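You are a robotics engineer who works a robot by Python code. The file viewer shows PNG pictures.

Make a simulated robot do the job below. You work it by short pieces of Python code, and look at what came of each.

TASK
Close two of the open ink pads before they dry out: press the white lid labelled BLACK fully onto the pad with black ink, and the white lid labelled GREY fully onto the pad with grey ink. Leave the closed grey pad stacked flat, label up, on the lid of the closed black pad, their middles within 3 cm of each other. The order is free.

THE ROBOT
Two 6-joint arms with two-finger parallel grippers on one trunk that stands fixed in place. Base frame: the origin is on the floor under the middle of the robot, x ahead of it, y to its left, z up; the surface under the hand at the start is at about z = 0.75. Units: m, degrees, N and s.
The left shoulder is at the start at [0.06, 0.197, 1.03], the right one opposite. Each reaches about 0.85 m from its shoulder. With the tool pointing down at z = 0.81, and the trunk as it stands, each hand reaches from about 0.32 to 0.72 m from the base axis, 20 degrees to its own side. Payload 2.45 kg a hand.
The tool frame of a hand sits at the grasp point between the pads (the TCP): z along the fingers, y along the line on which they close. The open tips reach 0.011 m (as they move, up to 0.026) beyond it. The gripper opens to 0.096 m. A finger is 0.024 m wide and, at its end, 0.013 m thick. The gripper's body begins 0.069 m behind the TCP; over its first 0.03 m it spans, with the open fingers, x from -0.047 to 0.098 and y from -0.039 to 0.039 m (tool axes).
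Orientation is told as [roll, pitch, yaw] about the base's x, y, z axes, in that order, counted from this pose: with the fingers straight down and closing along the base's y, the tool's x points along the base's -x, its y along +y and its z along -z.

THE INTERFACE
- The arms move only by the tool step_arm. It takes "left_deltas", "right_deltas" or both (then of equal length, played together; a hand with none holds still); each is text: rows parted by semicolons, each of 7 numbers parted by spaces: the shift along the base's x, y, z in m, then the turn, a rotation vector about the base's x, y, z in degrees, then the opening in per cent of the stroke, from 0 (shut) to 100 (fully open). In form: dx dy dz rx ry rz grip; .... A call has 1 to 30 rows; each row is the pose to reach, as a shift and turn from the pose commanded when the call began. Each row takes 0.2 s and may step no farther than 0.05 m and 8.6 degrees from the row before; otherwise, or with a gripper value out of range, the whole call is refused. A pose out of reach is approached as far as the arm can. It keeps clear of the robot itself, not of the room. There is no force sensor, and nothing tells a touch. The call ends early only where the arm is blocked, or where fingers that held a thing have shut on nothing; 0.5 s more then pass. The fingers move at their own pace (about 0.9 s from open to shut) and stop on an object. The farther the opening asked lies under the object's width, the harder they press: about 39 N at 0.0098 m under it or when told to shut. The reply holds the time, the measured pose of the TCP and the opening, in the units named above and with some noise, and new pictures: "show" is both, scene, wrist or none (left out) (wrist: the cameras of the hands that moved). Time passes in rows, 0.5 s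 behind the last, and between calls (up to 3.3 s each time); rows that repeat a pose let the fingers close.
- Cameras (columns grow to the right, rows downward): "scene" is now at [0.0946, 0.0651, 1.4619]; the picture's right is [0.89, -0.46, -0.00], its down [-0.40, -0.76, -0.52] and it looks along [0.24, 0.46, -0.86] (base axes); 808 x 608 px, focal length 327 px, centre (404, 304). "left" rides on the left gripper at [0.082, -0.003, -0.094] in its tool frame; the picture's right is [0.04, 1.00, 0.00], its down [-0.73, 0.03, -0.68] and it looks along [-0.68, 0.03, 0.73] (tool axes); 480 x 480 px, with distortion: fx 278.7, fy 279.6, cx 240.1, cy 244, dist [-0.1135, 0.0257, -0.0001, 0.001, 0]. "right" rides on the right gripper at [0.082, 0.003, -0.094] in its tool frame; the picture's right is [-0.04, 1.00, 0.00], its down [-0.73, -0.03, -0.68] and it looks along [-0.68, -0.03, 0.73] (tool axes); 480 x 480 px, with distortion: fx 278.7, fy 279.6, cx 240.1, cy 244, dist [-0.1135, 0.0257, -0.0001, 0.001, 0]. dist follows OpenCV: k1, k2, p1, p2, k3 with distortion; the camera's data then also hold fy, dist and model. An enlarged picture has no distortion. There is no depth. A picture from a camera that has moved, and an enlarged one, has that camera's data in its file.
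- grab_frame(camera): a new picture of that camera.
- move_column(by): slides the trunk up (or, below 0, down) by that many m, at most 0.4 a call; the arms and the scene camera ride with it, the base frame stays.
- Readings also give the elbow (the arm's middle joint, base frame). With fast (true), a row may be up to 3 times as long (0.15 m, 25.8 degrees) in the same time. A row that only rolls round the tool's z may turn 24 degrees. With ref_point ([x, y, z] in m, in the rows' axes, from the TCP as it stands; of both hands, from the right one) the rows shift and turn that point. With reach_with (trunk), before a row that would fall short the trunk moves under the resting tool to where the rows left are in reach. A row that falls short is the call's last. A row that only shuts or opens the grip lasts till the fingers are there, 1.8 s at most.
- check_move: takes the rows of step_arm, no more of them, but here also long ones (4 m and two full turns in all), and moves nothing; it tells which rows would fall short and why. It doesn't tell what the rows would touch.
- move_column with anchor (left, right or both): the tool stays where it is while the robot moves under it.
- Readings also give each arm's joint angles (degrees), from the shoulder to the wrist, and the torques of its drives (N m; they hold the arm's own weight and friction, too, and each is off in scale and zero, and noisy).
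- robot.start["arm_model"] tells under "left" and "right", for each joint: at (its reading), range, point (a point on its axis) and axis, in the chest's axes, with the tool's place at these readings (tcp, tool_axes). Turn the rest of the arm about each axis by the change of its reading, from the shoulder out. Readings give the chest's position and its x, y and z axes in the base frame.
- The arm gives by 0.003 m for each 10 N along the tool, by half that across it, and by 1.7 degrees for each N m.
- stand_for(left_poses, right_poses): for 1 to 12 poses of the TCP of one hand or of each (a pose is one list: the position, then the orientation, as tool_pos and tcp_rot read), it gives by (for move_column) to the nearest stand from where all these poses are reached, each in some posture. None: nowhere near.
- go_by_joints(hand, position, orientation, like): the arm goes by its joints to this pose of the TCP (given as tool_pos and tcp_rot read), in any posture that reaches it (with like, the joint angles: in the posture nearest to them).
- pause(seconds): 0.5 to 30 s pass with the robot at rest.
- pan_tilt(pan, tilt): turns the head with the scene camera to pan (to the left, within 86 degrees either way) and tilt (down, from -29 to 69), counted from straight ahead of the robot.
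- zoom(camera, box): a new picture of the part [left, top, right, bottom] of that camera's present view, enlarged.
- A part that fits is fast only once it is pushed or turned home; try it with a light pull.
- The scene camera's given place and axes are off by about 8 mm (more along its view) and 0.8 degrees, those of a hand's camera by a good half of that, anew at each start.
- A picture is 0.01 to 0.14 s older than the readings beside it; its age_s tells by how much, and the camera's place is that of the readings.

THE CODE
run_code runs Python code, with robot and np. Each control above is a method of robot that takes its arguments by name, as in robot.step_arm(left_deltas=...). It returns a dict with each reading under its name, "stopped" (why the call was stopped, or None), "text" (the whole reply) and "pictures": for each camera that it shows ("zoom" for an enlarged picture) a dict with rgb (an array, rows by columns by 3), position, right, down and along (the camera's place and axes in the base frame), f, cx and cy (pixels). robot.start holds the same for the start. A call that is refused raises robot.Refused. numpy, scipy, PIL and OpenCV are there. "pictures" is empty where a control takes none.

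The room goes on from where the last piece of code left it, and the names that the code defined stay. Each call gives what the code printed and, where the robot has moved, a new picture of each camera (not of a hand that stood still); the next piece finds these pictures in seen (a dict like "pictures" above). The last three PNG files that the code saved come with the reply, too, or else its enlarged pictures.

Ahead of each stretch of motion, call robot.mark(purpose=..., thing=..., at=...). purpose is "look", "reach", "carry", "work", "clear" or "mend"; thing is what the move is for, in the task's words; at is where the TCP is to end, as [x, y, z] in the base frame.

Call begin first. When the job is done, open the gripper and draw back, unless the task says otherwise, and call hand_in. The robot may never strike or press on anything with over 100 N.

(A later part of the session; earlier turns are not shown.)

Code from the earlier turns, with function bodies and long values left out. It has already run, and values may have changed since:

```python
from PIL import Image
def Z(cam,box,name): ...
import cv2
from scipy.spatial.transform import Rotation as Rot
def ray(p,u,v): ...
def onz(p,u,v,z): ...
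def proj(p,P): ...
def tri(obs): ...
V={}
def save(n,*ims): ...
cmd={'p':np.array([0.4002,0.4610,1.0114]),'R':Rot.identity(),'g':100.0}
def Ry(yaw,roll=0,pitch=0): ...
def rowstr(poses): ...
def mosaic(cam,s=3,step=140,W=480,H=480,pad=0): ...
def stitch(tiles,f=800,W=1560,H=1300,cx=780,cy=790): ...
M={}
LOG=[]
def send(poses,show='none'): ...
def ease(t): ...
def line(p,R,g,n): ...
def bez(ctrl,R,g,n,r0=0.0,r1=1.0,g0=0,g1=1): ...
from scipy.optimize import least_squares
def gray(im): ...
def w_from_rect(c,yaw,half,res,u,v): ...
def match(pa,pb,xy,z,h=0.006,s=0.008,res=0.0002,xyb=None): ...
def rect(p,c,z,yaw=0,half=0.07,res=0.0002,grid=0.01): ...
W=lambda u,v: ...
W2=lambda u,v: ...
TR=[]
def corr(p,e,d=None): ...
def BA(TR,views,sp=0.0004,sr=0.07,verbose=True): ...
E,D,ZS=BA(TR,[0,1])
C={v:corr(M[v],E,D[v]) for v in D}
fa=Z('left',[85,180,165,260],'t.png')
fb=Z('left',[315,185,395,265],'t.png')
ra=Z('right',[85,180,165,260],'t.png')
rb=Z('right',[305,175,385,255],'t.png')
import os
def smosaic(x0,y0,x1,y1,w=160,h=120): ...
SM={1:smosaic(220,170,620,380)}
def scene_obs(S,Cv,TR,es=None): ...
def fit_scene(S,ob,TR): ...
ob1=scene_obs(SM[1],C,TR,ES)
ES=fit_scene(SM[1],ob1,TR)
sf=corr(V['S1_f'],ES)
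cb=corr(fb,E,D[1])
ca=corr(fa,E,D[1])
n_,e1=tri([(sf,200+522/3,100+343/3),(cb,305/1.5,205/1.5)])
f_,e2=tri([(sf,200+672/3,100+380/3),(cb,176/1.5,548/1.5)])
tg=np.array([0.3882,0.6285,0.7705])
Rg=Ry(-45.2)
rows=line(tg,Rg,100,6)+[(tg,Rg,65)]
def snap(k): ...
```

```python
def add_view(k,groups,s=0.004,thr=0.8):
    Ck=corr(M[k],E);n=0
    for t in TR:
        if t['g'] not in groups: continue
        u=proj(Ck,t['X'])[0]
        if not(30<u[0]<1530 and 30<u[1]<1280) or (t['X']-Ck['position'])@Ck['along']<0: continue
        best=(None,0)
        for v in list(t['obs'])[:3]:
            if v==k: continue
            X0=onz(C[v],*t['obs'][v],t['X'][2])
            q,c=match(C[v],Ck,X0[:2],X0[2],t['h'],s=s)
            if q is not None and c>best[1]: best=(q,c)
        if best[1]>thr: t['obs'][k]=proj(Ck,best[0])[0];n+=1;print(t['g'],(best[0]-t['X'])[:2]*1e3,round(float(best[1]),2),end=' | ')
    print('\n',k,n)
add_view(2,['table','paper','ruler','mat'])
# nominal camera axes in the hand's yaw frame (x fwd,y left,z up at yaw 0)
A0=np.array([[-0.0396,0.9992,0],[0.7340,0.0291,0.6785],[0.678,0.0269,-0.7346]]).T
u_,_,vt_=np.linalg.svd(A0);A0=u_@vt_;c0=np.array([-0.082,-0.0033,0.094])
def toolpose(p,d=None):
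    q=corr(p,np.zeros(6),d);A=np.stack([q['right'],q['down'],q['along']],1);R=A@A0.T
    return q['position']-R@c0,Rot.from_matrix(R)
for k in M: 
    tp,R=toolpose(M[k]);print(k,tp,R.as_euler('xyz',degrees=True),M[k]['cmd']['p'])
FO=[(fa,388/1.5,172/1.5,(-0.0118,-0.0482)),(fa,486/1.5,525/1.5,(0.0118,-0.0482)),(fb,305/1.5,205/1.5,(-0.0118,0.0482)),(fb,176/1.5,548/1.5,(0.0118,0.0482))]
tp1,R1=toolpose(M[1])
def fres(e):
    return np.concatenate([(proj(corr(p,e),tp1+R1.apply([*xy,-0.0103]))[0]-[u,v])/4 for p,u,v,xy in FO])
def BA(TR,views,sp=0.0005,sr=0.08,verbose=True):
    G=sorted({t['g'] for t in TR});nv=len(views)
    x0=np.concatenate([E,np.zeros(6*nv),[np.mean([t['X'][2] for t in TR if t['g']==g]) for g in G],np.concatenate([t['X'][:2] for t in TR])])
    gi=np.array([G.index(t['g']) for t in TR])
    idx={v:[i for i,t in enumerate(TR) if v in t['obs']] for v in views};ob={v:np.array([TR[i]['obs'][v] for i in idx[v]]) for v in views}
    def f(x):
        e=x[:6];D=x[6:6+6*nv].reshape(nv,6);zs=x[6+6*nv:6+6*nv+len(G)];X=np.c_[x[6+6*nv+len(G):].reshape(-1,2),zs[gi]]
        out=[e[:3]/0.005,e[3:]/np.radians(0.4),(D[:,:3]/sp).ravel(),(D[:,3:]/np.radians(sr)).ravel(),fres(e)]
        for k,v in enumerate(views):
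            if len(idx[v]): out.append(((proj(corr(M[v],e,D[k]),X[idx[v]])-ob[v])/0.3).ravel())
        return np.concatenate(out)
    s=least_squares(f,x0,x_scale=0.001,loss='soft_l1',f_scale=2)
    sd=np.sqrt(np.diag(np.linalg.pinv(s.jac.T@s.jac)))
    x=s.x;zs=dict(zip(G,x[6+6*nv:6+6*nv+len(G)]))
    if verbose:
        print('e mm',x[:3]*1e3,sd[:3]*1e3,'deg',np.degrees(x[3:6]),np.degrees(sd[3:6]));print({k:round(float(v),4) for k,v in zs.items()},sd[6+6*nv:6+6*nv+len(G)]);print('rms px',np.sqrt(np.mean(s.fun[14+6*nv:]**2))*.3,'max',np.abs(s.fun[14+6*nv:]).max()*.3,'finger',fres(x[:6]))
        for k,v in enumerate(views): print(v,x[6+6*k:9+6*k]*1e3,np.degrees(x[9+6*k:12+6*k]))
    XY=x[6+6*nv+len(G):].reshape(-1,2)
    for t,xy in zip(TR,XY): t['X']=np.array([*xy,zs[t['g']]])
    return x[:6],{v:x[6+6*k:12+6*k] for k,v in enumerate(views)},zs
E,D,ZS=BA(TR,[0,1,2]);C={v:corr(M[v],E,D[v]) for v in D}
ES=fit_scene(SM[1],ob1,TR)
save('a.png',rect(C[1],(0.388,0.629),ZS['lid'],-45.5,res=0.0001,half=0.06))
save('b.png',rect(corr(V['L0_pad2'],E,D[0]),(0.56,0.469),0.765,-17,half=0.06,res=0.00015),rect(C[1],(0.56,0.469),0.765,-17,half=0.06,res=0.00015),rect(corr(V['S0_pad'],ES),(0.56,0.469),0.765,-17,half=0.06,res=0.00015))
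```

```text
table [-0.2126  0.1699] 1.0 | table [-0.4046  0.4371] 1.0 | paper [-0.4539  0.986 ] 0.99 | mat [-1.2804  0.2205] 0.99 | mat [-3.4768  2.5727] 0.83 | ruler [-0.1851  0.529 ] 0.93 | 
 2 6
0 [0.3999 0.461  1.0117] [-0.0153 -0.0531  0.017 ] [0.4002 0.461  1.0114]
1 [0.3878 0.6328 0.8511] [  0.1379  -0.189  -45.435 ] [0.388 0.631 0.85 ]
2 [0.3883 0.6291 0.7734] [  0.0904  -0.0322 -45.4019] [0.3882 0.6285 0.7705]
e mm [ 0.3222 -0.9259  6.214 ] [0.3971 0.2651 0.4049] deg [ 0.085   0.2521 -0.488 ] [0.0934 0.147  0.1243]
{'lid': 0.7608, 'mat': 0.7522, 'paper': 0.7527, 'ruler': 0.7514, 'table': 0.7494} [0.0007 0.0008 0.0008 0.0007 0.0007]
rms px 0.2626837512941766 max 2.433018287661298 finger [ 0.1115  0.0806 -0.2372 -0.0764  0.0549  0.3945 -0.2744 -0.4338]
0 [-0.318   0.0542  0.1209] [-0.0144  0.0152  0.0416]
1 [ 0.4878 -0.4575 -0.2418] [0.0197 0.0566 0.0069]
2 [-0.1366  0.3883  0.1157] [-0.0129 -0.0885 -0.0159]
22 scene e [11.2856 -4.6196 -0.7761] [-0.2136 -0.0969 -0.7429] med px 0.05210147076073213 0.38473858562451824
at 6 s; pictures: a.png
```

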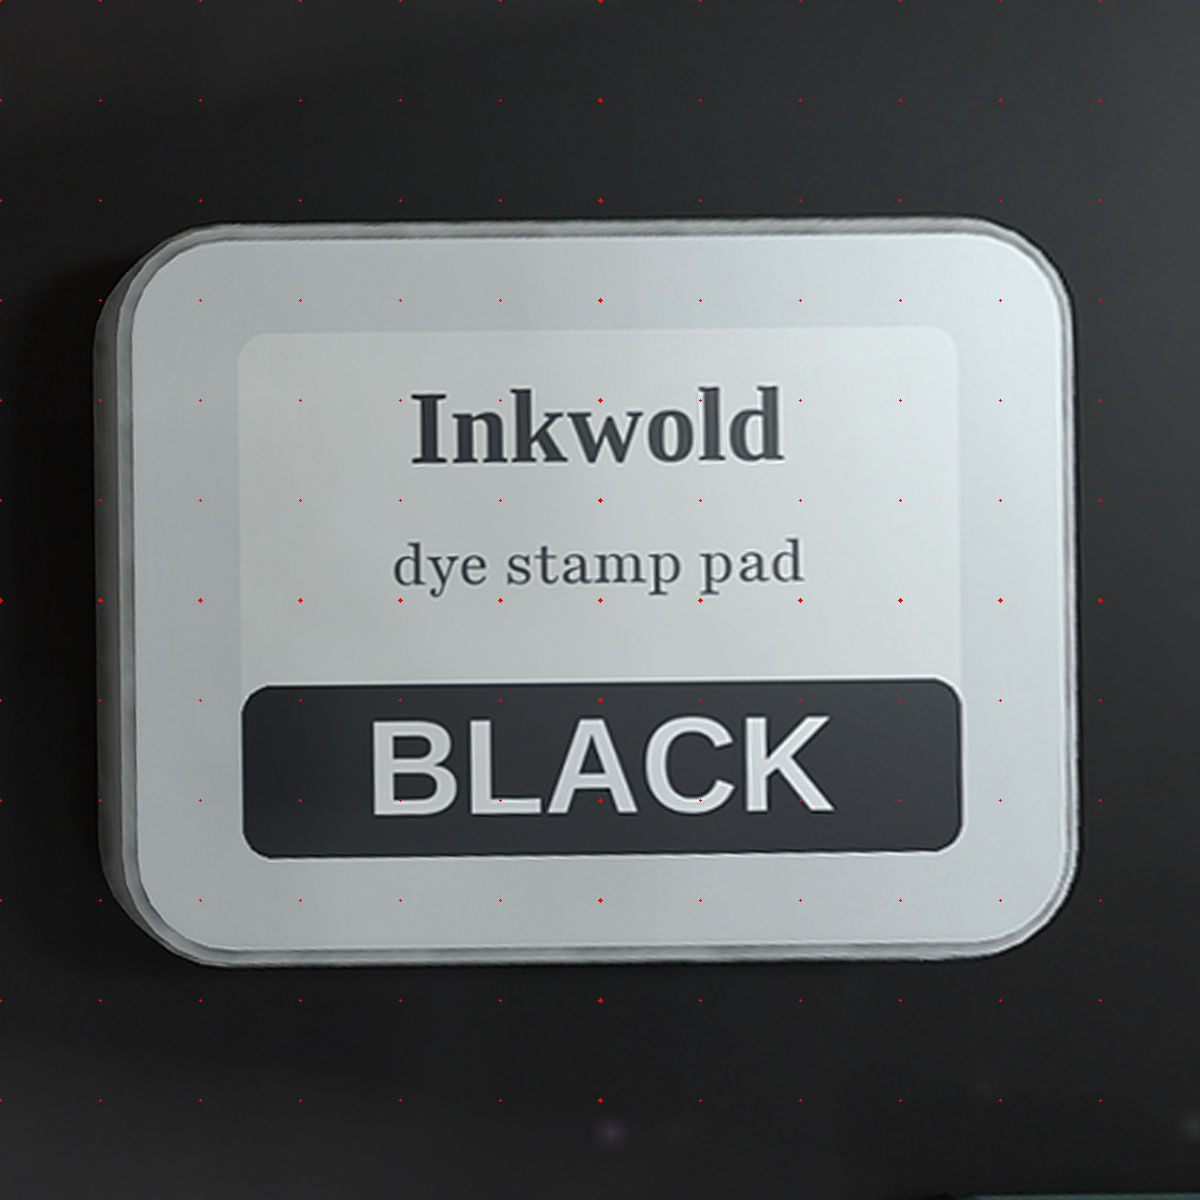

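```python
for t in TR:
    if t['g']=='mat' and 2 in t['obs'] and np.linalg.norm(proj(C[2],t['X'])[0]-t['obs'][2])>1.2: del t['obs'][2]
E,D,ZS=BA(TR,[0,1,2]);C={v:corr(M[v],E,D[v]) for v in D};ES=fit_scene(SM[1],ob1,TR)
def inframe(p,pos,R):
    q=dict(p);Ri=R.inv()
    q.update(position=Ri.apply(p['position']-pos),right=Ri.apply(p['right']),down=Ri.apply(p['down']),along=Ri.apply(p['along']));return q
def edge_obs(p,pos,R,pts,nrm,s=0.001,pol=0):
    # search along the normal (object frame) for the strongest edge; returns pixels and strengths
    g=cv2.cvtColor(p['rgb'],cv2.COLOR_RGB2GRAY).astype(np.float32);q=inframe(p,pos,R)
    ts=np.linspace(-s,s,41);out=[]
    for P,n in zip(pts,nrm):
        tg=np.cross([0,0,1],n);pr=0
        for w in(-0.0008,-0.0004,0,0.0004,0.0008):
            uv=proj(q,P+w*tg+ts[:,None]*n).astype(np.float32)
            pr=pr+cv2.remap(g,uv[None,:,0]-.5,uv[None,:,1]-.5,cv2.INTER_CUBIC)[0]/5
        from scipy.ndimage import gaussian_filter1d
        d=gaussian_filter1d(pr,max(1,0.00012/(ts[1]-ts[0])),order=1,mode='nearest');d=np.abs(d) if pol==0 else d*pol
        i=int(np.argmax(d))
        if 0<i<40:
            t=ts[i]+(ts[1]-ts[0])*.5*(d[i-1]-d[i+1])/(d[i-1]-2*d[i]+d[i+1]-1e-9)
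            out.append((P,n,proj(q,P+t*n)[0],d[i]/(ts[1]-ts[0])*1e-3,t))
    return out
def sides(a,b,z,which='NFLR',m=0.013,n=14):
    pts=[];nr=[]
    for w in which:
        for t in np.linspace(-1,1,n):
            if w=='N':pts.append([-a,t*(b-m),z]);nr.append([-1,0,0])
            if w=='F':pts.append([a,t*(b-m),z]);nr.append([1,0,0])
            if w=='L':pts.append([t*(a-m),b,z]);nr.append([0,1,0])
            if w=='R':pts.append([t*(a-m),-b,z]);nr.append([0,-1,0])
    return np.array(pts,float),np.array(nr,float)
lp=np.array([*w_from_rect((0.388,0.629),-45.5,0.06,0.0001,600.5,591),ZS['lid']]);lyaw=-44.95
for it in range(2):
    ob=edge_obs(C[1],lp,Ry(lyaw),*sides(0.0465,0.0354,0),s=0.0008,pol=-1)
    Am=np.array([[n[0],n[1],np.cross(P,n)[2],abs(n[0]),abs(n[1])] for P,n,u,d,t in ob]);bm=np.array([o[4] for o in ob])
    x=least_squares(lambda x:(Am@x-bm)*1e4,np.zeros(5),loss='soft_l1',x_scale=1e-3).x;print(len(ob),x*1e3,np.std(Am@x-bm)*1e3)
    lp=lp+Ry(lyaw).apply([x[0],x[1],0]);lyaw+=np.degrees(x[2])
print(lp,lyaw)
LT={'black':inframe(C[1],lp,Ry(lyaw))}
LP={'black':np.array([[-0.015,0.0165],[0,0.0165],[0.015,0.0165],[-0.017,0.002],[0,0.002],[0.017,0.002],[-0.035,-0.01],[-0.035,-0.025],[0.035,-0.01],[0.035,-0.025],[-0.018,-0.017],[0,-0.017],[0.018,-0.017],[-0.035,0.025],[0.035,0.025]])}
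def lidpose(views,pos,R,name='black',s=0.003,its=3):
    for it in range(its):
        ob=[]
        for p in views:
            q=inframe(p,pos,R)
            for xy in LP[name]:
                m,c=match(LT[name],q,xy,0,0.0045,s=s if it==0 else 0.001,res=0.0001 if it else 0.0002)
                if m is not None and c>0.7: ob.append((p,np.array([*xy,0]),proj(q,m)[0]))
        f=lambda x:np.concatenate([proj(p,pos+x[:3]+(Rot.from_rotvec(x[3:])*R).apply(X))[0]-u for p,X,u in ob])
        so=least_squares(f,np.zeros(6),x_scale=1e-3,loss='soft_l1',f_scale=0.4);pos=pos+so.x[:3];R=Rot.from_rotvec(so.x[3:])*R
    print('lid',len(ob),'pos',pos,'rot',R.as_euler('xyz',degrees=True),'med px',np.median(np.abs(so.fun)).round(3))
    return pos,R
p2,R2=lidpose([C[2]],lp,Ry(lyaw))
tp2,Rt2=toolpose(M[2],D[2]);print('in hand',Rt2.inv().apply(p2-tp2),(Rt2.inv()*R2).as_euler('xyz',degrees=True))
PV=[corr(V['L0_pad2'],E,D[0]),C[1],corr(V['S0_pad'],ES)]
for n,p in zip('abc',PV): save(n+'.png',rect(p,(0.56,0.469),0.765,-17,half=0.06,res=0.00012))
```

```text
e mm [ 0.4372 -0.8681  6.2082] [0.3935 0.2643 0.4046] deg [ 0.1116  0.205  -0.488 ] [0.093  0.1456 0.124 ]
{'lid': 0.7606, 'mat': 0.7521, 'paper': 0.7525, 'ruler': 0.7512, 'table': 0.7492} [0.0007 0.0008 0.0008 0.0007 0.0007]
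rms px 0.046250072087731665 max 0.14946018586181253 finger [ 0.1232  0.0975 -0.203  -0.0641  0.0354  0.3736 -0.2509 -0.4195]
0 [-0.282   0.0142  0.1363] [-0.0061  0.0084  0.0181]
1 [ 0.5884 -0.4924 -0.4313] [ 0.0178  0.0191 -0.013 ]
2 [-0.2425  0.473   0.2703] [-0.0125 -0.0298  0.0232]
22 scene e [11.2081 -4.6773 -1.116 ] [-0.2294 -0.0905 -0.6947] med px 0.03832856437321652 0.43909183026767096
56 [ 0.0651 -0.0212  0.1862 -0.0235  0.0681] 0.014657923270713602
56 [-0.0001  0.     -0.0038 -0.0237  0.068 ] 0.014652524156836795
[0.3887 0.6295 0.7606] -44.93955111618858
lid 15 pos [0.388  0.6297 0.7607] rot [  0.1149   0.0192 -45.0316] med px 0.028
in hand [-0.0001  0.     -0.013 ] [0.0124 0.0819 0.347 ]
at 6 s; pictures: a.png, b.png, c.png
```

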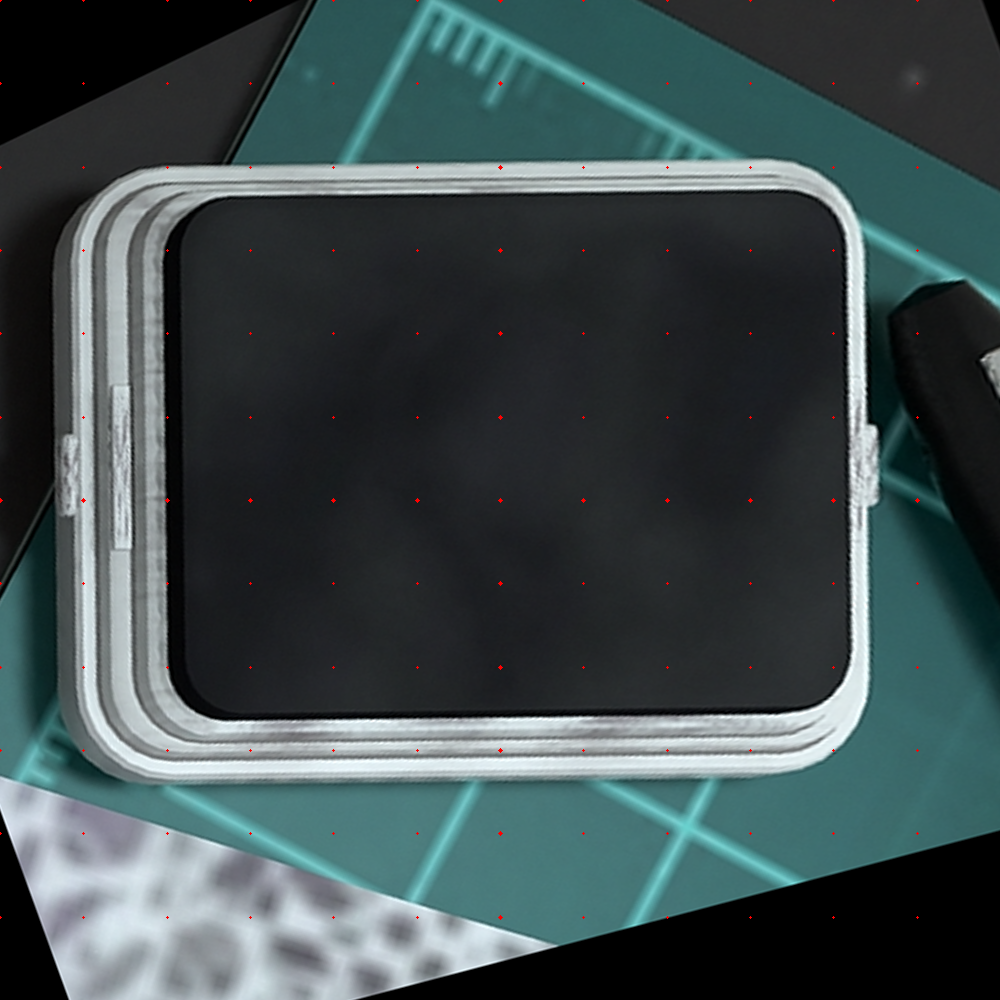

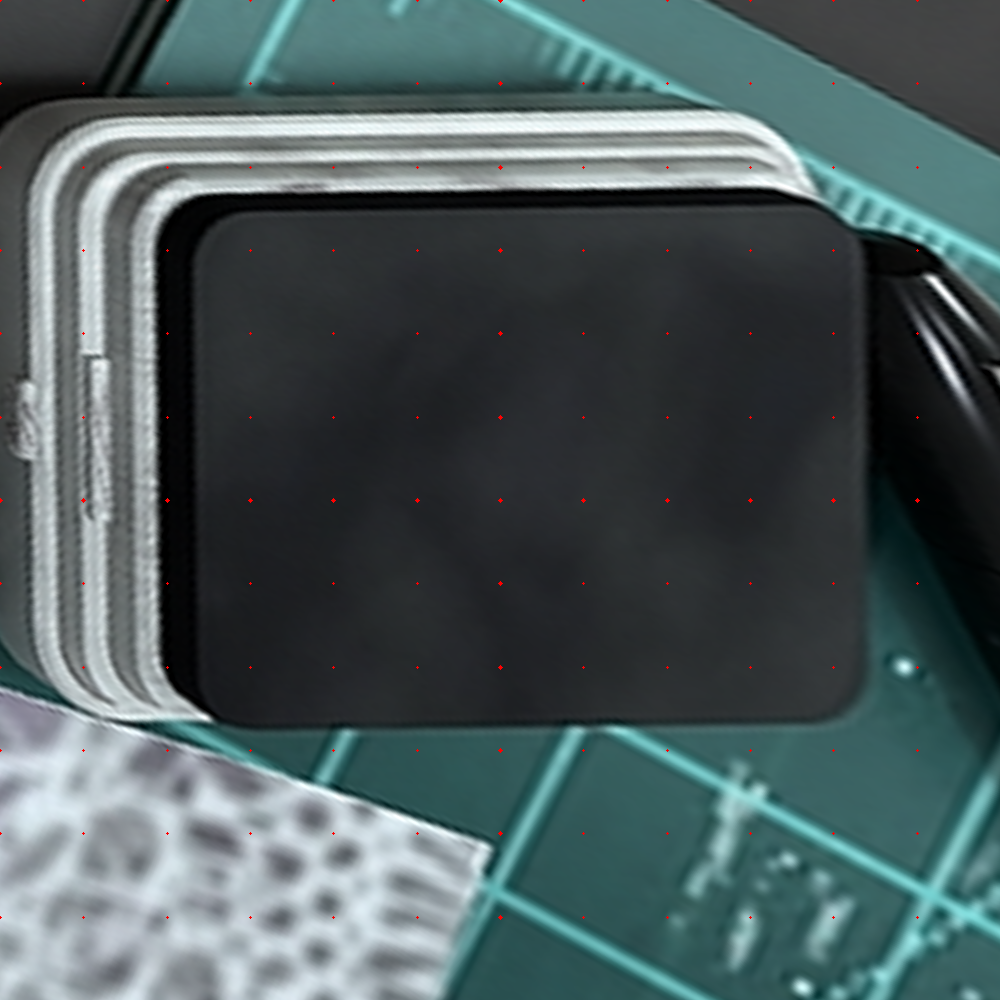

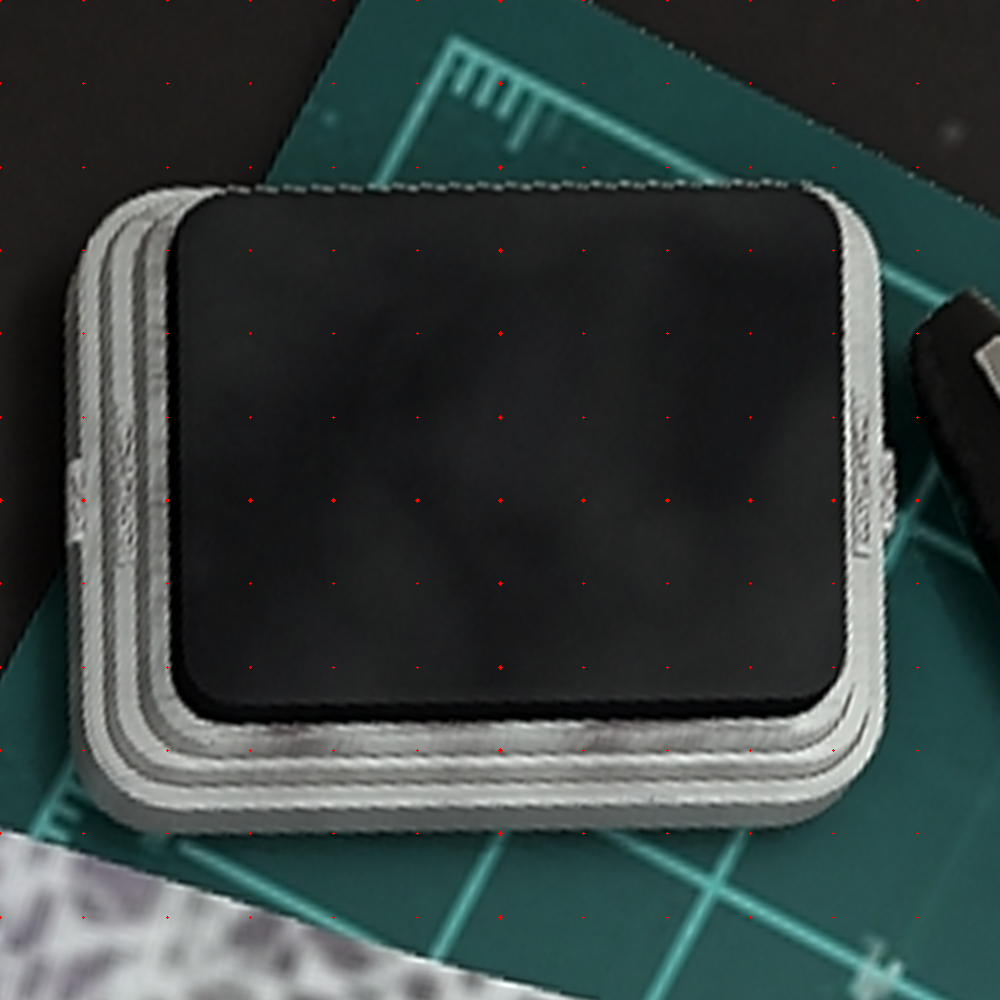

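```python
PAD=dict(fa=0.0397,fb=0.0309,zt=0.0144,zb=0.0119,a=0.0482,b=0.0371,z1=0.0050)
def pad_edges(p,pos,R,P):
    c=R.inv().apply(p['position']-pos);out=[]
    for w,n in dict(N=(-1,0),F=(1,0),L=(0,1),R=(0,-1)).items():
        d=c[0]*n[0]+c[1]*n[1]-(P['fa'] if n[0] else P['fb']);sl=d/c[2]
        if d>0: out.append((w,'fa','fb','zb',1))
        else: out.append((w,'fa','fb','zt',1))
        if sl>-0.72: out.append((w,'a','b','z1',-1))
    return out
def padfit(views,pos,R,free=(),s0=0.0012,use=None,tilt=False,fixz=False,its=3,thr=12,mask=None):
    P=dict(PAD)
    for it in range(its):
        ob=[]
        for vi,p in enumerate(views):
            for w,ka,kb,kz,pol in pad_edges(p,pos,R,P):
                if use and w not in use[vi]: continue
                pts,nr=sides(P[ka],P[kb],P[kz],w,m=0.008 if ka=='fa' else 0.014,n=24)
                for X,n,u,d,t in edge_obs(p,pos,R,pts,nr,s=s0 if it==0 else 0.0007,pol=pol):
                    if ka=='a' and w in'NF' and abs(X[1])<0.007: continue
                    if mask and mask[vi] is not None and cv2.pointPolygonTest(mask[vi],(float(u[0]),float(u[1])),True)>-6: continue
                    if d>thr: ob.append((vi,w,ka if n[0] else kb,kz,n,*ray(p,*u)))
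        N=np.array([o[4] for o in ob]);O=np.array([o[5] for o in ob]);Dd=np.array([o[6] for o in ob])
        def f(x):
            Q=dict(P);Q.update({k:P[k]+x[6+i] for i,k in enumerate(free)})
            Ri=(Rot.from_rotvec(x[3:6])*R).inv();o=Ri.apply(O-pos-x[:3]);d=Ri.apply(Dd)
            z=np.array([Q[k[3]] for k in ob]);h=np.array([Q[k[2]] for k in ob])
            X=o+d*((z-o[:,2])/d[:,2])[:,None]
            return np.concatenate([((X*N).sum(1)-h)*1e4,[x[2]*(1e6 if fixz else 0)],x[3:5]*(0 if tilt else 1e5)])
        so=least_squares(f,np.zeros(6+len(free)),x_scale=1e-3,loss='soft_l1',f_scale=0.7);x=so.x
        pos=pos+x[:3];R=Rot.from_rotvec(x[3:6])*R;P.update({k:P[k]+x[6+i] for i,k in enumerate(free)})
    print('pad',len(ob),pos,R.as_euler('xyz',degrees=True),'med mm',np.median(np.abs(so.fun[:-3]))/10,{k:round(P[k]*1e3,2) for k in free})
    keys=sorted({o[:4] for o in ob});print([(k[0],k[1],k[3],int(sum(o[:4]==k for o in ob)),round(float(np.median([r for r,o in zip(so.fun,ob) if o[:4]==k]))/10,2)) for k in keys])
    return pos,R,P
bp=np.array([*w_from_rect((0.56,0.469),-17,0.06,0.00012,507,451),ZS['mat']]);bR=Ry(-16.4)
bp,bR,P_=padfit(PV,bp,bR,free=tuple(PAD),fixz=True)
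PAD.update(P_)
_=padfit(PV,bp,bR,tilt=True)
```

```text
pad 435 [0.5622 0.4738 0.7521] [ -0.0003  -0.0001 -16.3283] med mm 0.044241074119481805 {'fa': np.float64(40.09), 'fb': np.float64(31.12), 'zt': np.float64(14.35), 'zb': np.float64(11.59), 'a': np.float64(48.55), 'b': np.float64(37.52), 'z1': np.float64(6.47)}
[(0, 'F', 'zt', 24, 0.02), (0, 'L', 'z1', 24, -0.03), (0, 'L', 'zt', 24, 0.01), (0, 'N', 'z1', 18, -0.05), (0, 'N', 'zb', 24, 0.06), (0, 'R', 'z1', 24, -0.01), (0, 'R', 'zb', 24, 0.05), (1, 'F', 'zt', 3, 0.44), (1, 'L', 'z1', 24, 0.06), (1, 'L', 'zb', 24, 0.03), (1, 'N', 'z1', 18, 0.05), (1, 'N', 'zb', 24, -0.0), (1, 'R', 'zt', 24, 0.05), (2, 'F', 'z1', 18, 0.04), (2, 'F', 'zt', 24, -0.11), (2, 'L', 'zt', 24, -0.14), (2, 'N', 'z1', 18, -0.03), (2, 'N', 'zb', 24, -0.02), (2, 'R', 'z1', 24, -0.04), (2, 'R', 'zb', 24, -0.11)]
pad 435 [0.5622 0.4738 0.7521] [ -0.139   -0.0168 -16.3591] med mm 0.034525795279981286 {}
[(0, 'F', 'zt', 24, 0.01), (0, 'L', 'z1', 24, 0.02), (0, 'L', 'zt', 24, 0.02), (0, 'N', 'z1', 18, -0.05), (0, 'N', 'zb', 24, 0.05), (0, 'R', 'z1', 24, -0.0), (0, 'R', 'zb', 24, 0.06), (1, 'F', 'zt', 3, 0.38), (1, 'L', 'z1', 24, 0.02), (1, 'L', 'zb', 24, -0.02), (1, 'N', 'z1', 18, 0.0), (1, 'N', 'zb', 24, -0.0), (1, 'R', 'zt', 24, -0.01), (2, 'F', 'z1', 18, 0.03), (2, 'F', 'zt', 24, -0.11), (2, 'L', 'zt', 24, -0.09), (2, 'N', 'z1', 18, -0.03), (2, 'N', 'zb', 24, -0.02), (2, 'R', 'z1', 24, 0.01), (2, 'R', 'zb', 24, -0.07)]
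at 6 s; pictures: none, as the robot has not moved
```

```python
robot.mark(purpose='carry',thing='white lid labelled BLACK to the pad with black ink',at=[0.562,0.474,0.786])
tg=np.array([0.5622,0.4734,0.801])
r=send(bez([(0.388,0.6285,0.90),(0.5622,0.4734,0.89),tg],Ry(-16.6),65,13,r0=0.2,r1=0.85))
snap(3);save('a.png',M[3]['rgb'])
V['S3']=Z('scene',[420,200,555,301],'b.png')
SM[3]=smosaic(220,170,620,380);save('c.png',SM[3]['rgb'][:900,:1300])
```

```text
cmd [0.5622 0.4734 0.801 ] [  0.    0.  -16.6] 65.0 | read [0.5607, 0.4745, 0.8025] [-0.1, -0.2, -16.4] 0.0751 tq [-4.27, -18.21, -0.24, -4.74, 0.24, -0.08, -0.06] chest [0.0014, 0.0005, 1.0287] t 8.5
cam [0.4807 0.4954 0.8968] [ 0.2446  0.9696 -0.0026] [ 0.6586 -0.1681 -0.7335]
at 8 s; pictures: scene, left, a.png, b.png, c.png
```

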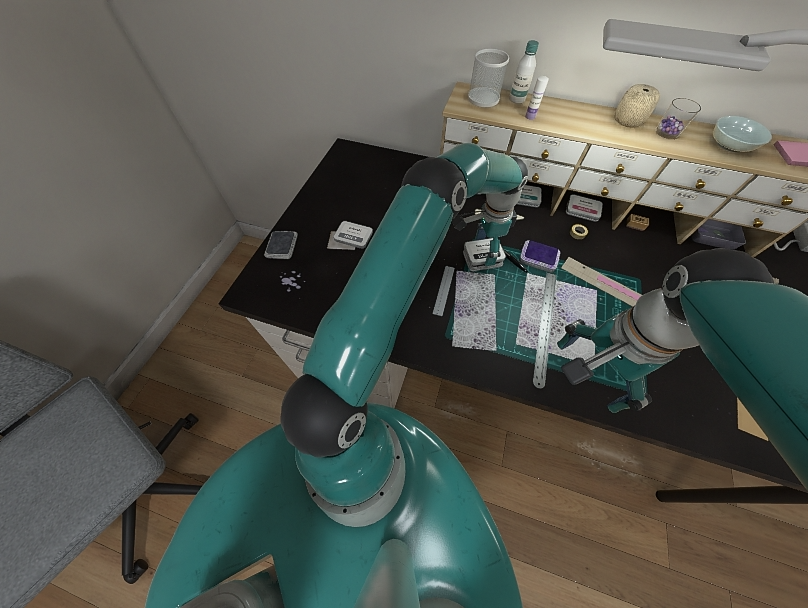

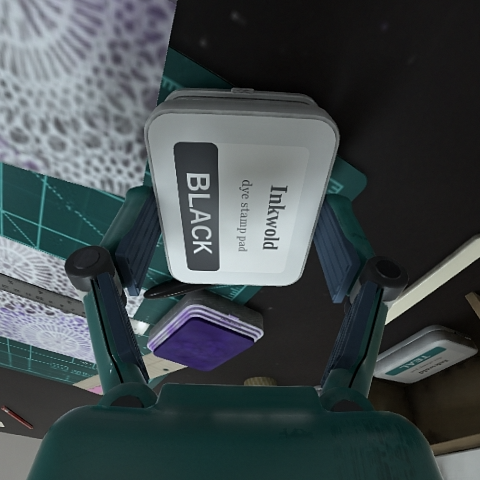

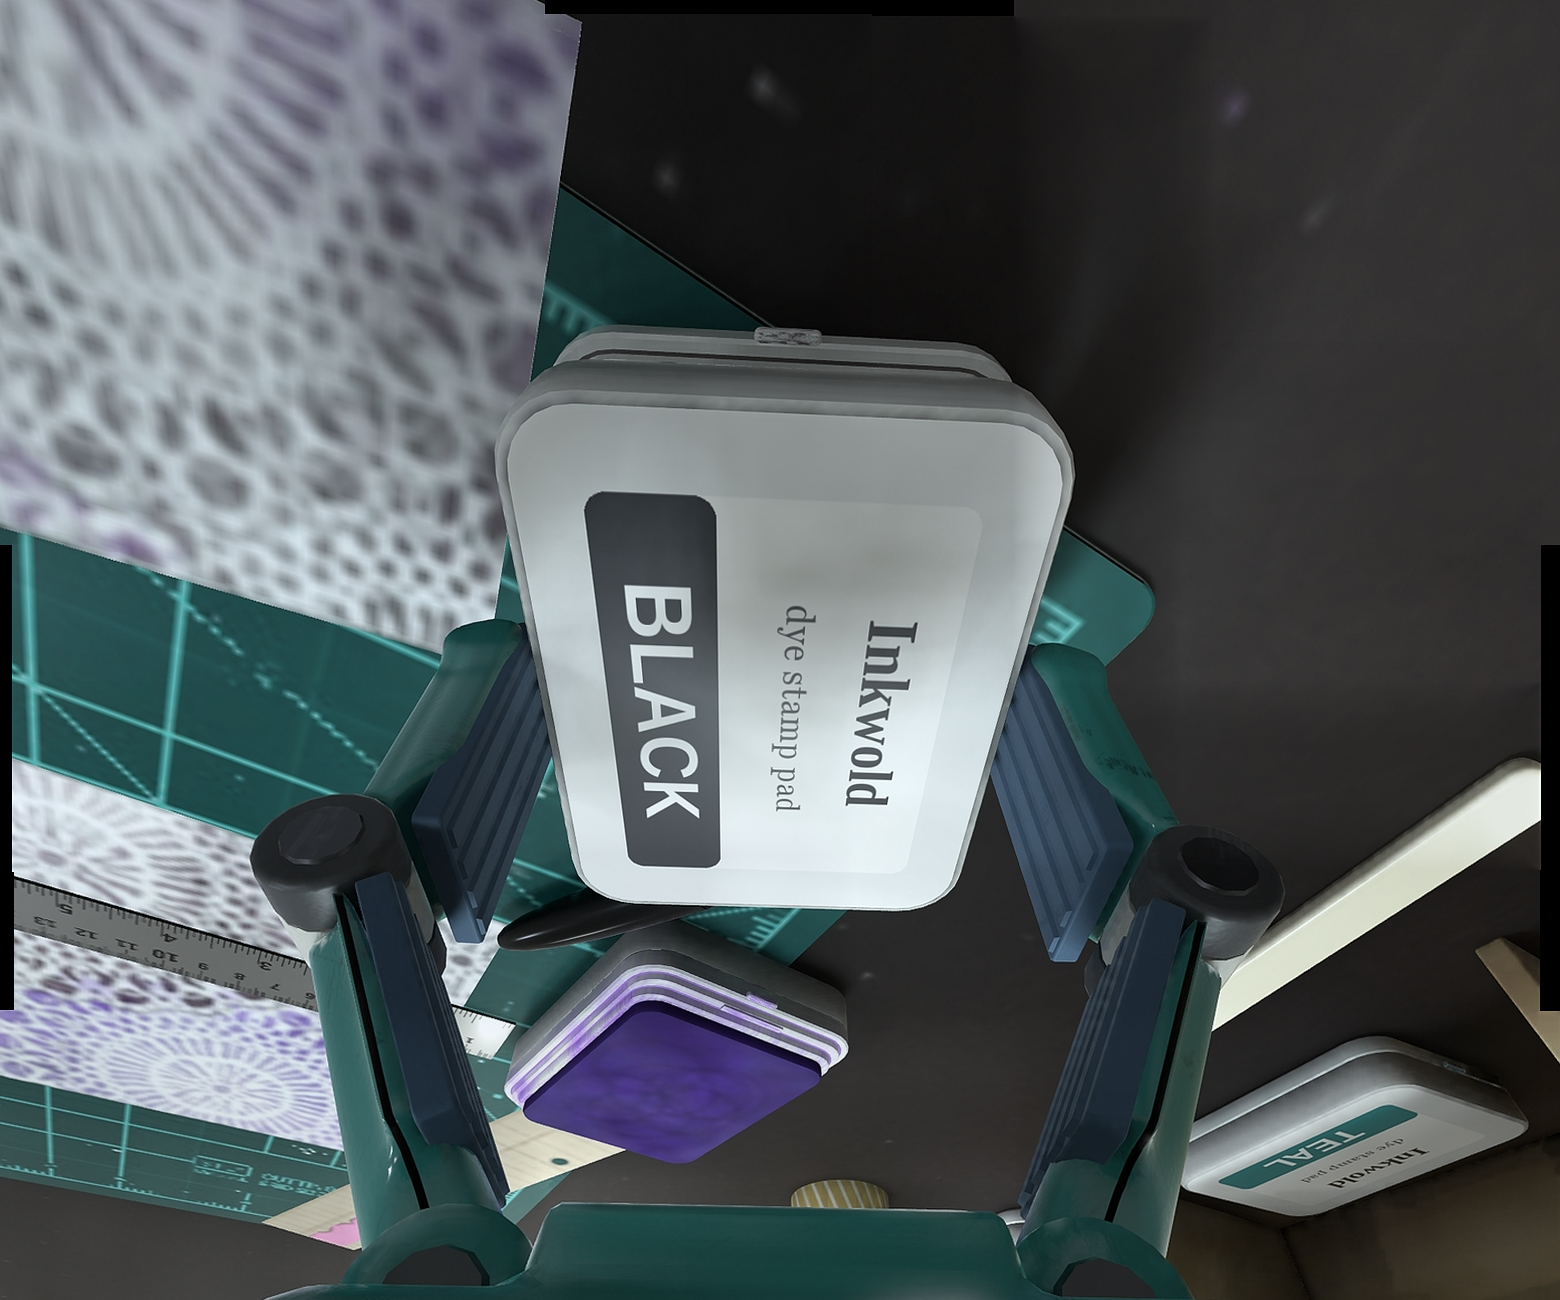

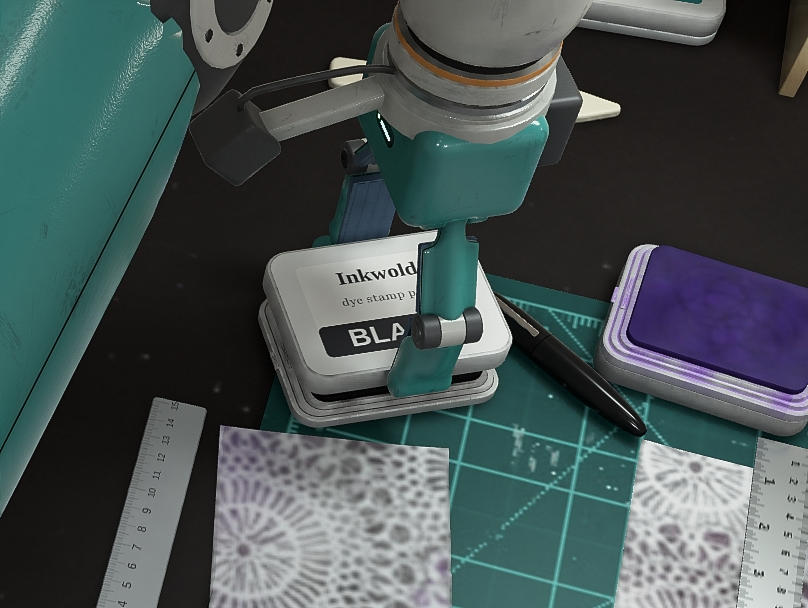

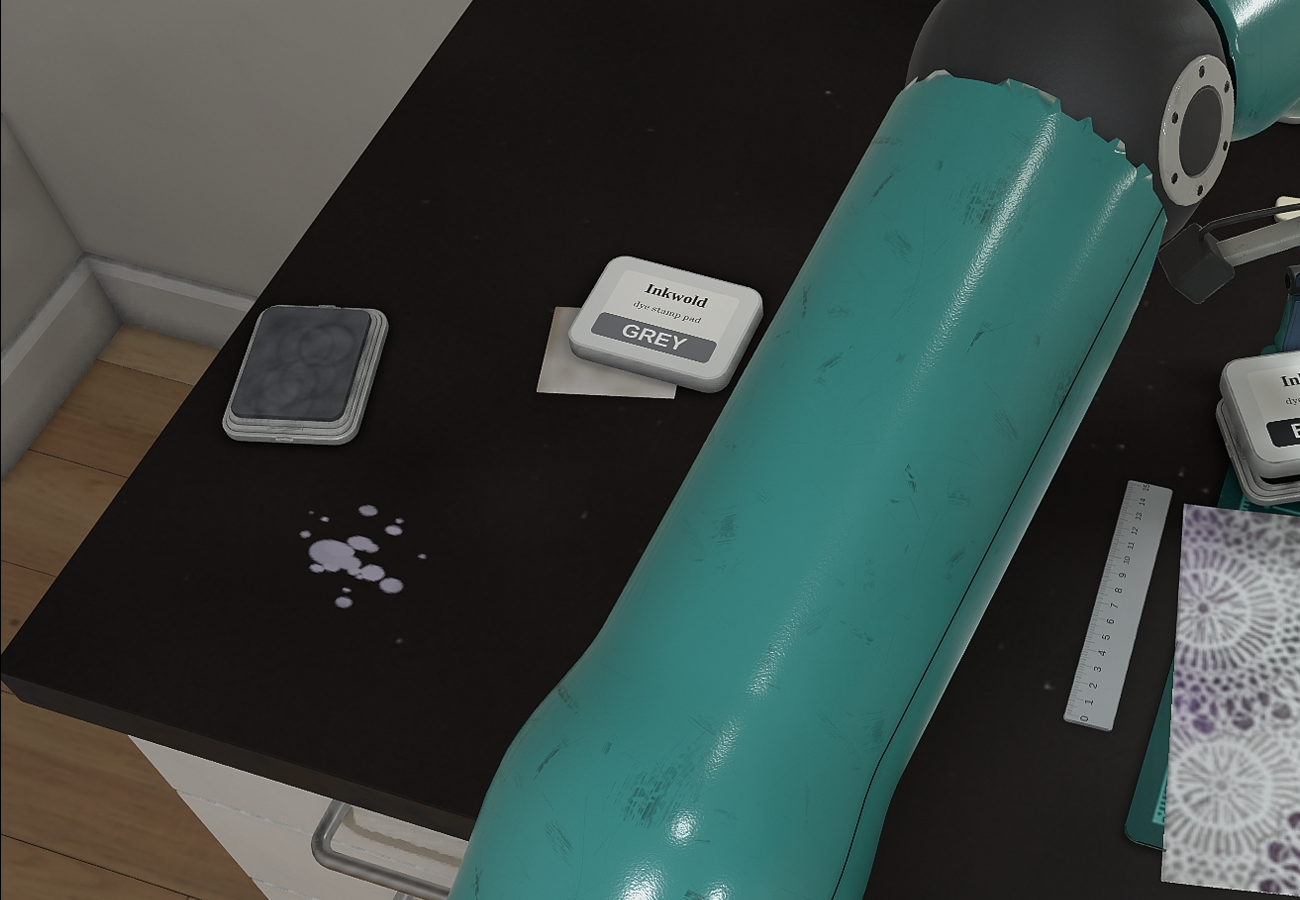

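```python
add_view(3,['table','paper','ruler','mat'],thr=0.9)
def new_tracks(k,others,items,s=0.004,thr=0.88):
    Ck=C[k] if k in C else corr(M[k],E)
    for g,u,v,h in items:
        X=onz(Ck,u,v,ZS[g]);t=dict(g=g,X=X,h=h,obs={k:np.array([u,v],float)})
        for o in others:
            q,c=match(Ck,C[o],X[:2],X[2],h,s=s)
            if q is not None and c>thr: t['obs'][o]=proj(C[o],q)[0];print(g,o,(q-X)[:2]*1e3,round(float(c),2),end=' | ')
        if len(t['obs'])>1: TR.append(t)
    print()
new_tracks(3,[0,1],[('paper',200,470,0.01),('paper',420,560,0.008),('paper',100,300,0.01),('paper',330,300,0.01),('mat',170,740,0.007),('mat',235,770,0.007),('mat',50,690,0.007),('mat',265,685,0.007),('mat',570,310,0.004),('table',1235,105,0.004),('table',1315,215,0.004),('table',865,975,0.004),('mat',220,1168,0.01)])
def prune(th=1.0):
    for t in TR:
        for v in list(t['obs']):
            if v in C and np.linalg.norm(proj(C[v],t['X'])[0]-t['obs'][v])>th: del t['obs'][v]
    for t in TR:
        if not t['obs']: t['obs']={0:proj(C[0],t['X'])[0]}
E,D,ZS=BA(TR,[0,1,2,3],sp=0.0007,verbose=False);C={v:corr(M[v],E,D[v]) for v in D};prune()
E,D,ZS=BA(TR,[0,1,2,3],sp=0.0007);C={v:corr(M[v],E,D[v]) for v in D}
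ob1=scene_obs(SM[1],C,TR,ES);ES=fit_scene(SM[1],ob1,TR)
PV=[corr(V['L0_pad2'],E,D[0]),C[1],corr(V['S0_pad'],ES)]
bp[2]=ZS['mat'];bp,bR,P_=padfit(PV,bp,bR,free=tuple(PAD),fixz=True);PAD.update(P_)
tp3,Rt3=toolpose(M[3],D[3]);print('tool',tp3,Rt3.as_euler('xyz',degrees=True))
p3,R3=lidpose([C[3]],tp3+[0,0,-0.013],Rt3)
print('in hand',Rt3.inv().apply(p3-tp3),(Rt3.inv()*R3).as_euler('xyz',degrees=True))
print('lid - pad',(p3-bp)*1e3,(R3*bR.inv()).as_euler('xyz',degrees=True))
print(V['S3']['position'],V['S0_pad']['position'],SM[1]['position'],V['S3']['along'],V['S0_pad']['along'],SM[1]['along'])
save('a.png',rect(C[3],bp,bp[2]+PAD['z1'],bR.as_euler('xyz',degrees=True)[2],half=0.06,res=0.00012))
```

```text
table [-0.5535  0.4051] 0.99 | paper [-0.6281  0.2187] 0.99 | paper [-0.4992  0.2001] 0.99 | 
 3 3
paper 0 [ 0.4512 -0.0853] 0.99 | paper 1 [ 0.6039 -0.3072] 0.99 | paper 0 [ 0.4224 -0.0804] 0.99 | paper 1 [ 0.5919 -0.4563] 0.99 | paper 0 [ 0.5117 -0.1744] 0.99 | paper 1 [ 0.5176 -0.1755] 0.99 | mat 0 [ 0.3867 -0.129 ] 0.99 | mat 1 [ 0.5009 -0.4497] 0.97 | mat 0 [ 0.4686 -0.0805] 0.99 | mat 1 [ 0.5328 -0.3454] 0.95 | mat 0 [ 0.3794 -0.1178] 0.99 | mat 1 [ 0.4794 -0.3653] 0.98 | mat 1 [ 0.599  -0.3467] 0.88 | table 0 [ 0.5297 -0.7696] 0.97 | table 1 [ 0.4722 -0.7247] 0.98 | table 0 [ 0.4817 -0.9035] 0.96 | table 1 [ 0.44   -0.8434] 0.94 | table 0 [-0.1428 -0.3895] 0.99 | table 1 [-0.1342 -0.3946] 0.98 | 
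e mm [ 0.5767 -0.886   6.243 ] [0.3196 0.2161 0.4031] deg [ 0.1012  0.1445 -0.4692] [0.0627 0.1138 0.1109]
{'lid': 0.7611, 'mat': 0.7525, 'paper': 0.7529, 'ruler': 0.7516, 'table': 0.7495} [0.0007 0.0007 0.0007 0.0007 0.0007]
rms px 0.05320069882881865 max 0.23620631628318733 finger [ 0.0639  0.1438 -0.186  -0.0358  0.0906  0.2673 -0.1555 -0.4837]
0 [-0.4227  0.2725  0.1102] [0.0122 0.0207 0.0191]
1 [ 0.5569 -0.7146 -0.2109] [0.0675 0.0131 0.0017]
2 [-0.3023  0.5762  0.5327] [-0.007  -0.0395  0.0089]
3 [ 0.1842 -0.1649 -0.4165] [-0.0859 -0.0215 -0.0101]
32 scene e [10.2658 -5.6026 -0.4964] [-0.2629 -0.0472 -0.6474] med px 0.04691258189978953 0.3978420850457951
pad 435 [0.5618 0.4739 0.7525] [ -0.0005  -0.0002 -16.3731] med mm 0.04863847457102499 {'fa': np.float64(40.03), 'fb': np.float64(31.07), 'zt': np.float64(14.28), 'zb': np.float64(11.51), 'a': np.float64(48.52), 'b': np.float64(37.46), 'z1': np.float64(6.42)}
[(0, 'F', 'zt', 24, 0.0), (0, 'L', 'z1', 24, -0.03), (0, 'L', 'zt', 24, 0.01), (0, 'N', 'z1', 18, -0.04), (0, 'N', 'zb', 24, 0.08), (0, 'R', 'z1', 24, 0.01), (0, 'R', 'zb', 24, 0.06), (1, 'F', 'zt', 3, 0.4), (1, 'L', 'z1', 24, 0.05), (1, 'L', 'zb', 24, 0.01), (1, 'N', 'z1', 18, 0.06), (1, 'N', 'zb', 24, 0.01), (1, 'R', 'zt', 24, 0.05), (2, 'F', 'z1', 18, 0.05), (2, 'F', 'zt', 24, -0.07), (2, 'L', 'zt', 24, -0.11), (2, 'N', 'z1', 18, -0.06), (2, 'N', 'zb', 24, -0.04), (2, 'R', 'z1', 24, -0.05), (2, 'R', 'zb', 24, -0.15)]
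tool [0.5606 0.4748 0.8026] [ -0.2203  -0.1396 -16.44  ]
lid 15 pos [0.5605 0.4748 0.7896] rot [ -0.2565  -0.0563 -16.1563] med px 0.025
in hand [-0.0001  0.     -0.013 ] [-0.0355  0.0822  0.284 ]
lid - pad [-1.3155  0.8841 37.1032] [-0.2615  0.0183  0.2166]
[0.0948 0.065  1.4619] [0.0946 0.0651 1.4619] [0.0946 0.065  1.4619] [ 0.2383  0.4585 -0.8562] [ 0.2384  0.4584 -0.8562] [ 0.2384  0.4584 -0.8562]
at 8 s; pictures: a.png
```

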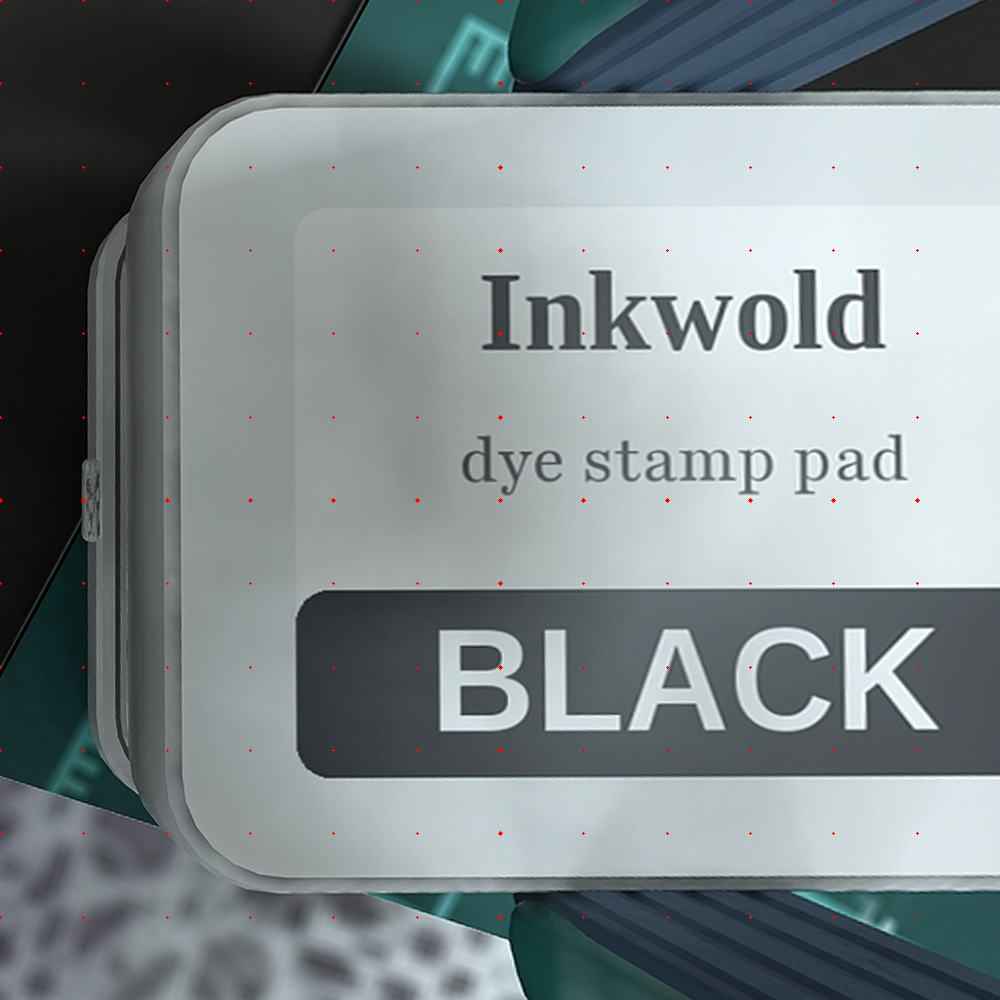

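```python
r=send(line((0.5633,0.4726,0.7865),Ry(-16.8,0.15,0),65,4))
snap(4)
def locate(k,groups=('table','paper','ruler','mat'),s=0.003):
    Ck=corr(M[k],E);ob=[]
    for t in TR:
        if t['g'] not in groups or len(t['obs'])<2: continue
        u=proj(Ck,t['X'])[0]
        if not(30<u[0]<1530 and 30<u[1]<1280) or (t['X']-Ck['position'])@Ck['along']<0: continue
        v=max(t['obs']);X0=onz(C[v],*t['obs'][v],t['X'][2]);q,c=match(C[v],Ck,X0[:2],X0[2],t['h'],s=s)
        if q is not None and c>0.9: ob.append((t['X'],proj(Ck,q)[0]))
    X=np.array([o[0] for o in ob]).reshape(-1,3);U=np.array([o[1] for o in ob]).reshape(-1,2)
    f=lambda d:np.concatenate([d[:3]/0.0007,d[3:]/np.radians(0.08),((proj(corr(M[k],E,d),X)-U)/0.3).ravel()])
    so=least_squares(f,np.zeros(6),x_scale=1e-3,loss='soft_l1',f_scale=1)
    D[k]=so.x;C[k]=corr(M[k],E,D[k]);tp,Rt=toolpose(M[k],D[k])
    print('located',len(ob),so.x[:3]*1e3,'med',np.median(np.abs(so.fun[6:]))*.3 if len(ob) else None,'tool',tp,Rt.as_euler('xyz',degrees=True),'tool-cmd',(tp-M[k]['cmd']['p'])*1e3)
    return tp,Rt
def report(k,bp,bR,name='black',**kw):
    tp,Rt=locate(k,**kw);p,R=lidpose([C[k]],tp+[0,0,-0.013],Rt,name)
    print('in hand',Rt.inv().apply(p-tp)*1e3,(Rt.inv()*R).as_euler('xyz',degrees=True))
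    print('lid - pad',(p-bp)*1e3,(R*bR.inv()).as_euler('xyz',degrees=True));return p,R
_=report(4,bp,bR)
V['S4']=Z('scene',[420,200,555,301],'b.png');save('a.png',M[4]['rgb'][200:1000,350:1250])
```

```text
cmd [0.5633 0.4726 0.7865] [  0.15   0.   -16.8 ] 65.0 | read [0.5612, 0.4722, 0.7876] [0.2, -0.1, -16.5] 0.0751 tq [-4.82, -19.17, -0.23, -4.43, 0.23, -0.06, 0.04] chest [0.0014, 0.0006, 1.0287] t 9.5
cam [0.4822 0.4914 0.8818] [0.2448 0.9695 0.0032] [ 0.6588 -0.164  -0.7342]
located 13 [-0.5367  1.5825  0.6751] med 0.07001696959935089 tool [0.5615 0.4731 0.7887] [  0.1984  -0.1291 -16.483 ] tool-cmd [-1.775   0.5331  2.172 ]
lid 15 pos [0.5615 0.4732 0.7757] rot [  0.1602  -0.0516 -16.1998] med px 0.022
in hand [ -0.1211   0.0205 -12.9864] [-0.0376  0.0784  0.2829]
lid - pad [-0.3549 -0.6771 23.1966] [ 0.1397 -0.0947  0.1732]
at 10 s; pictures: scene, left, b.png, a.png
```

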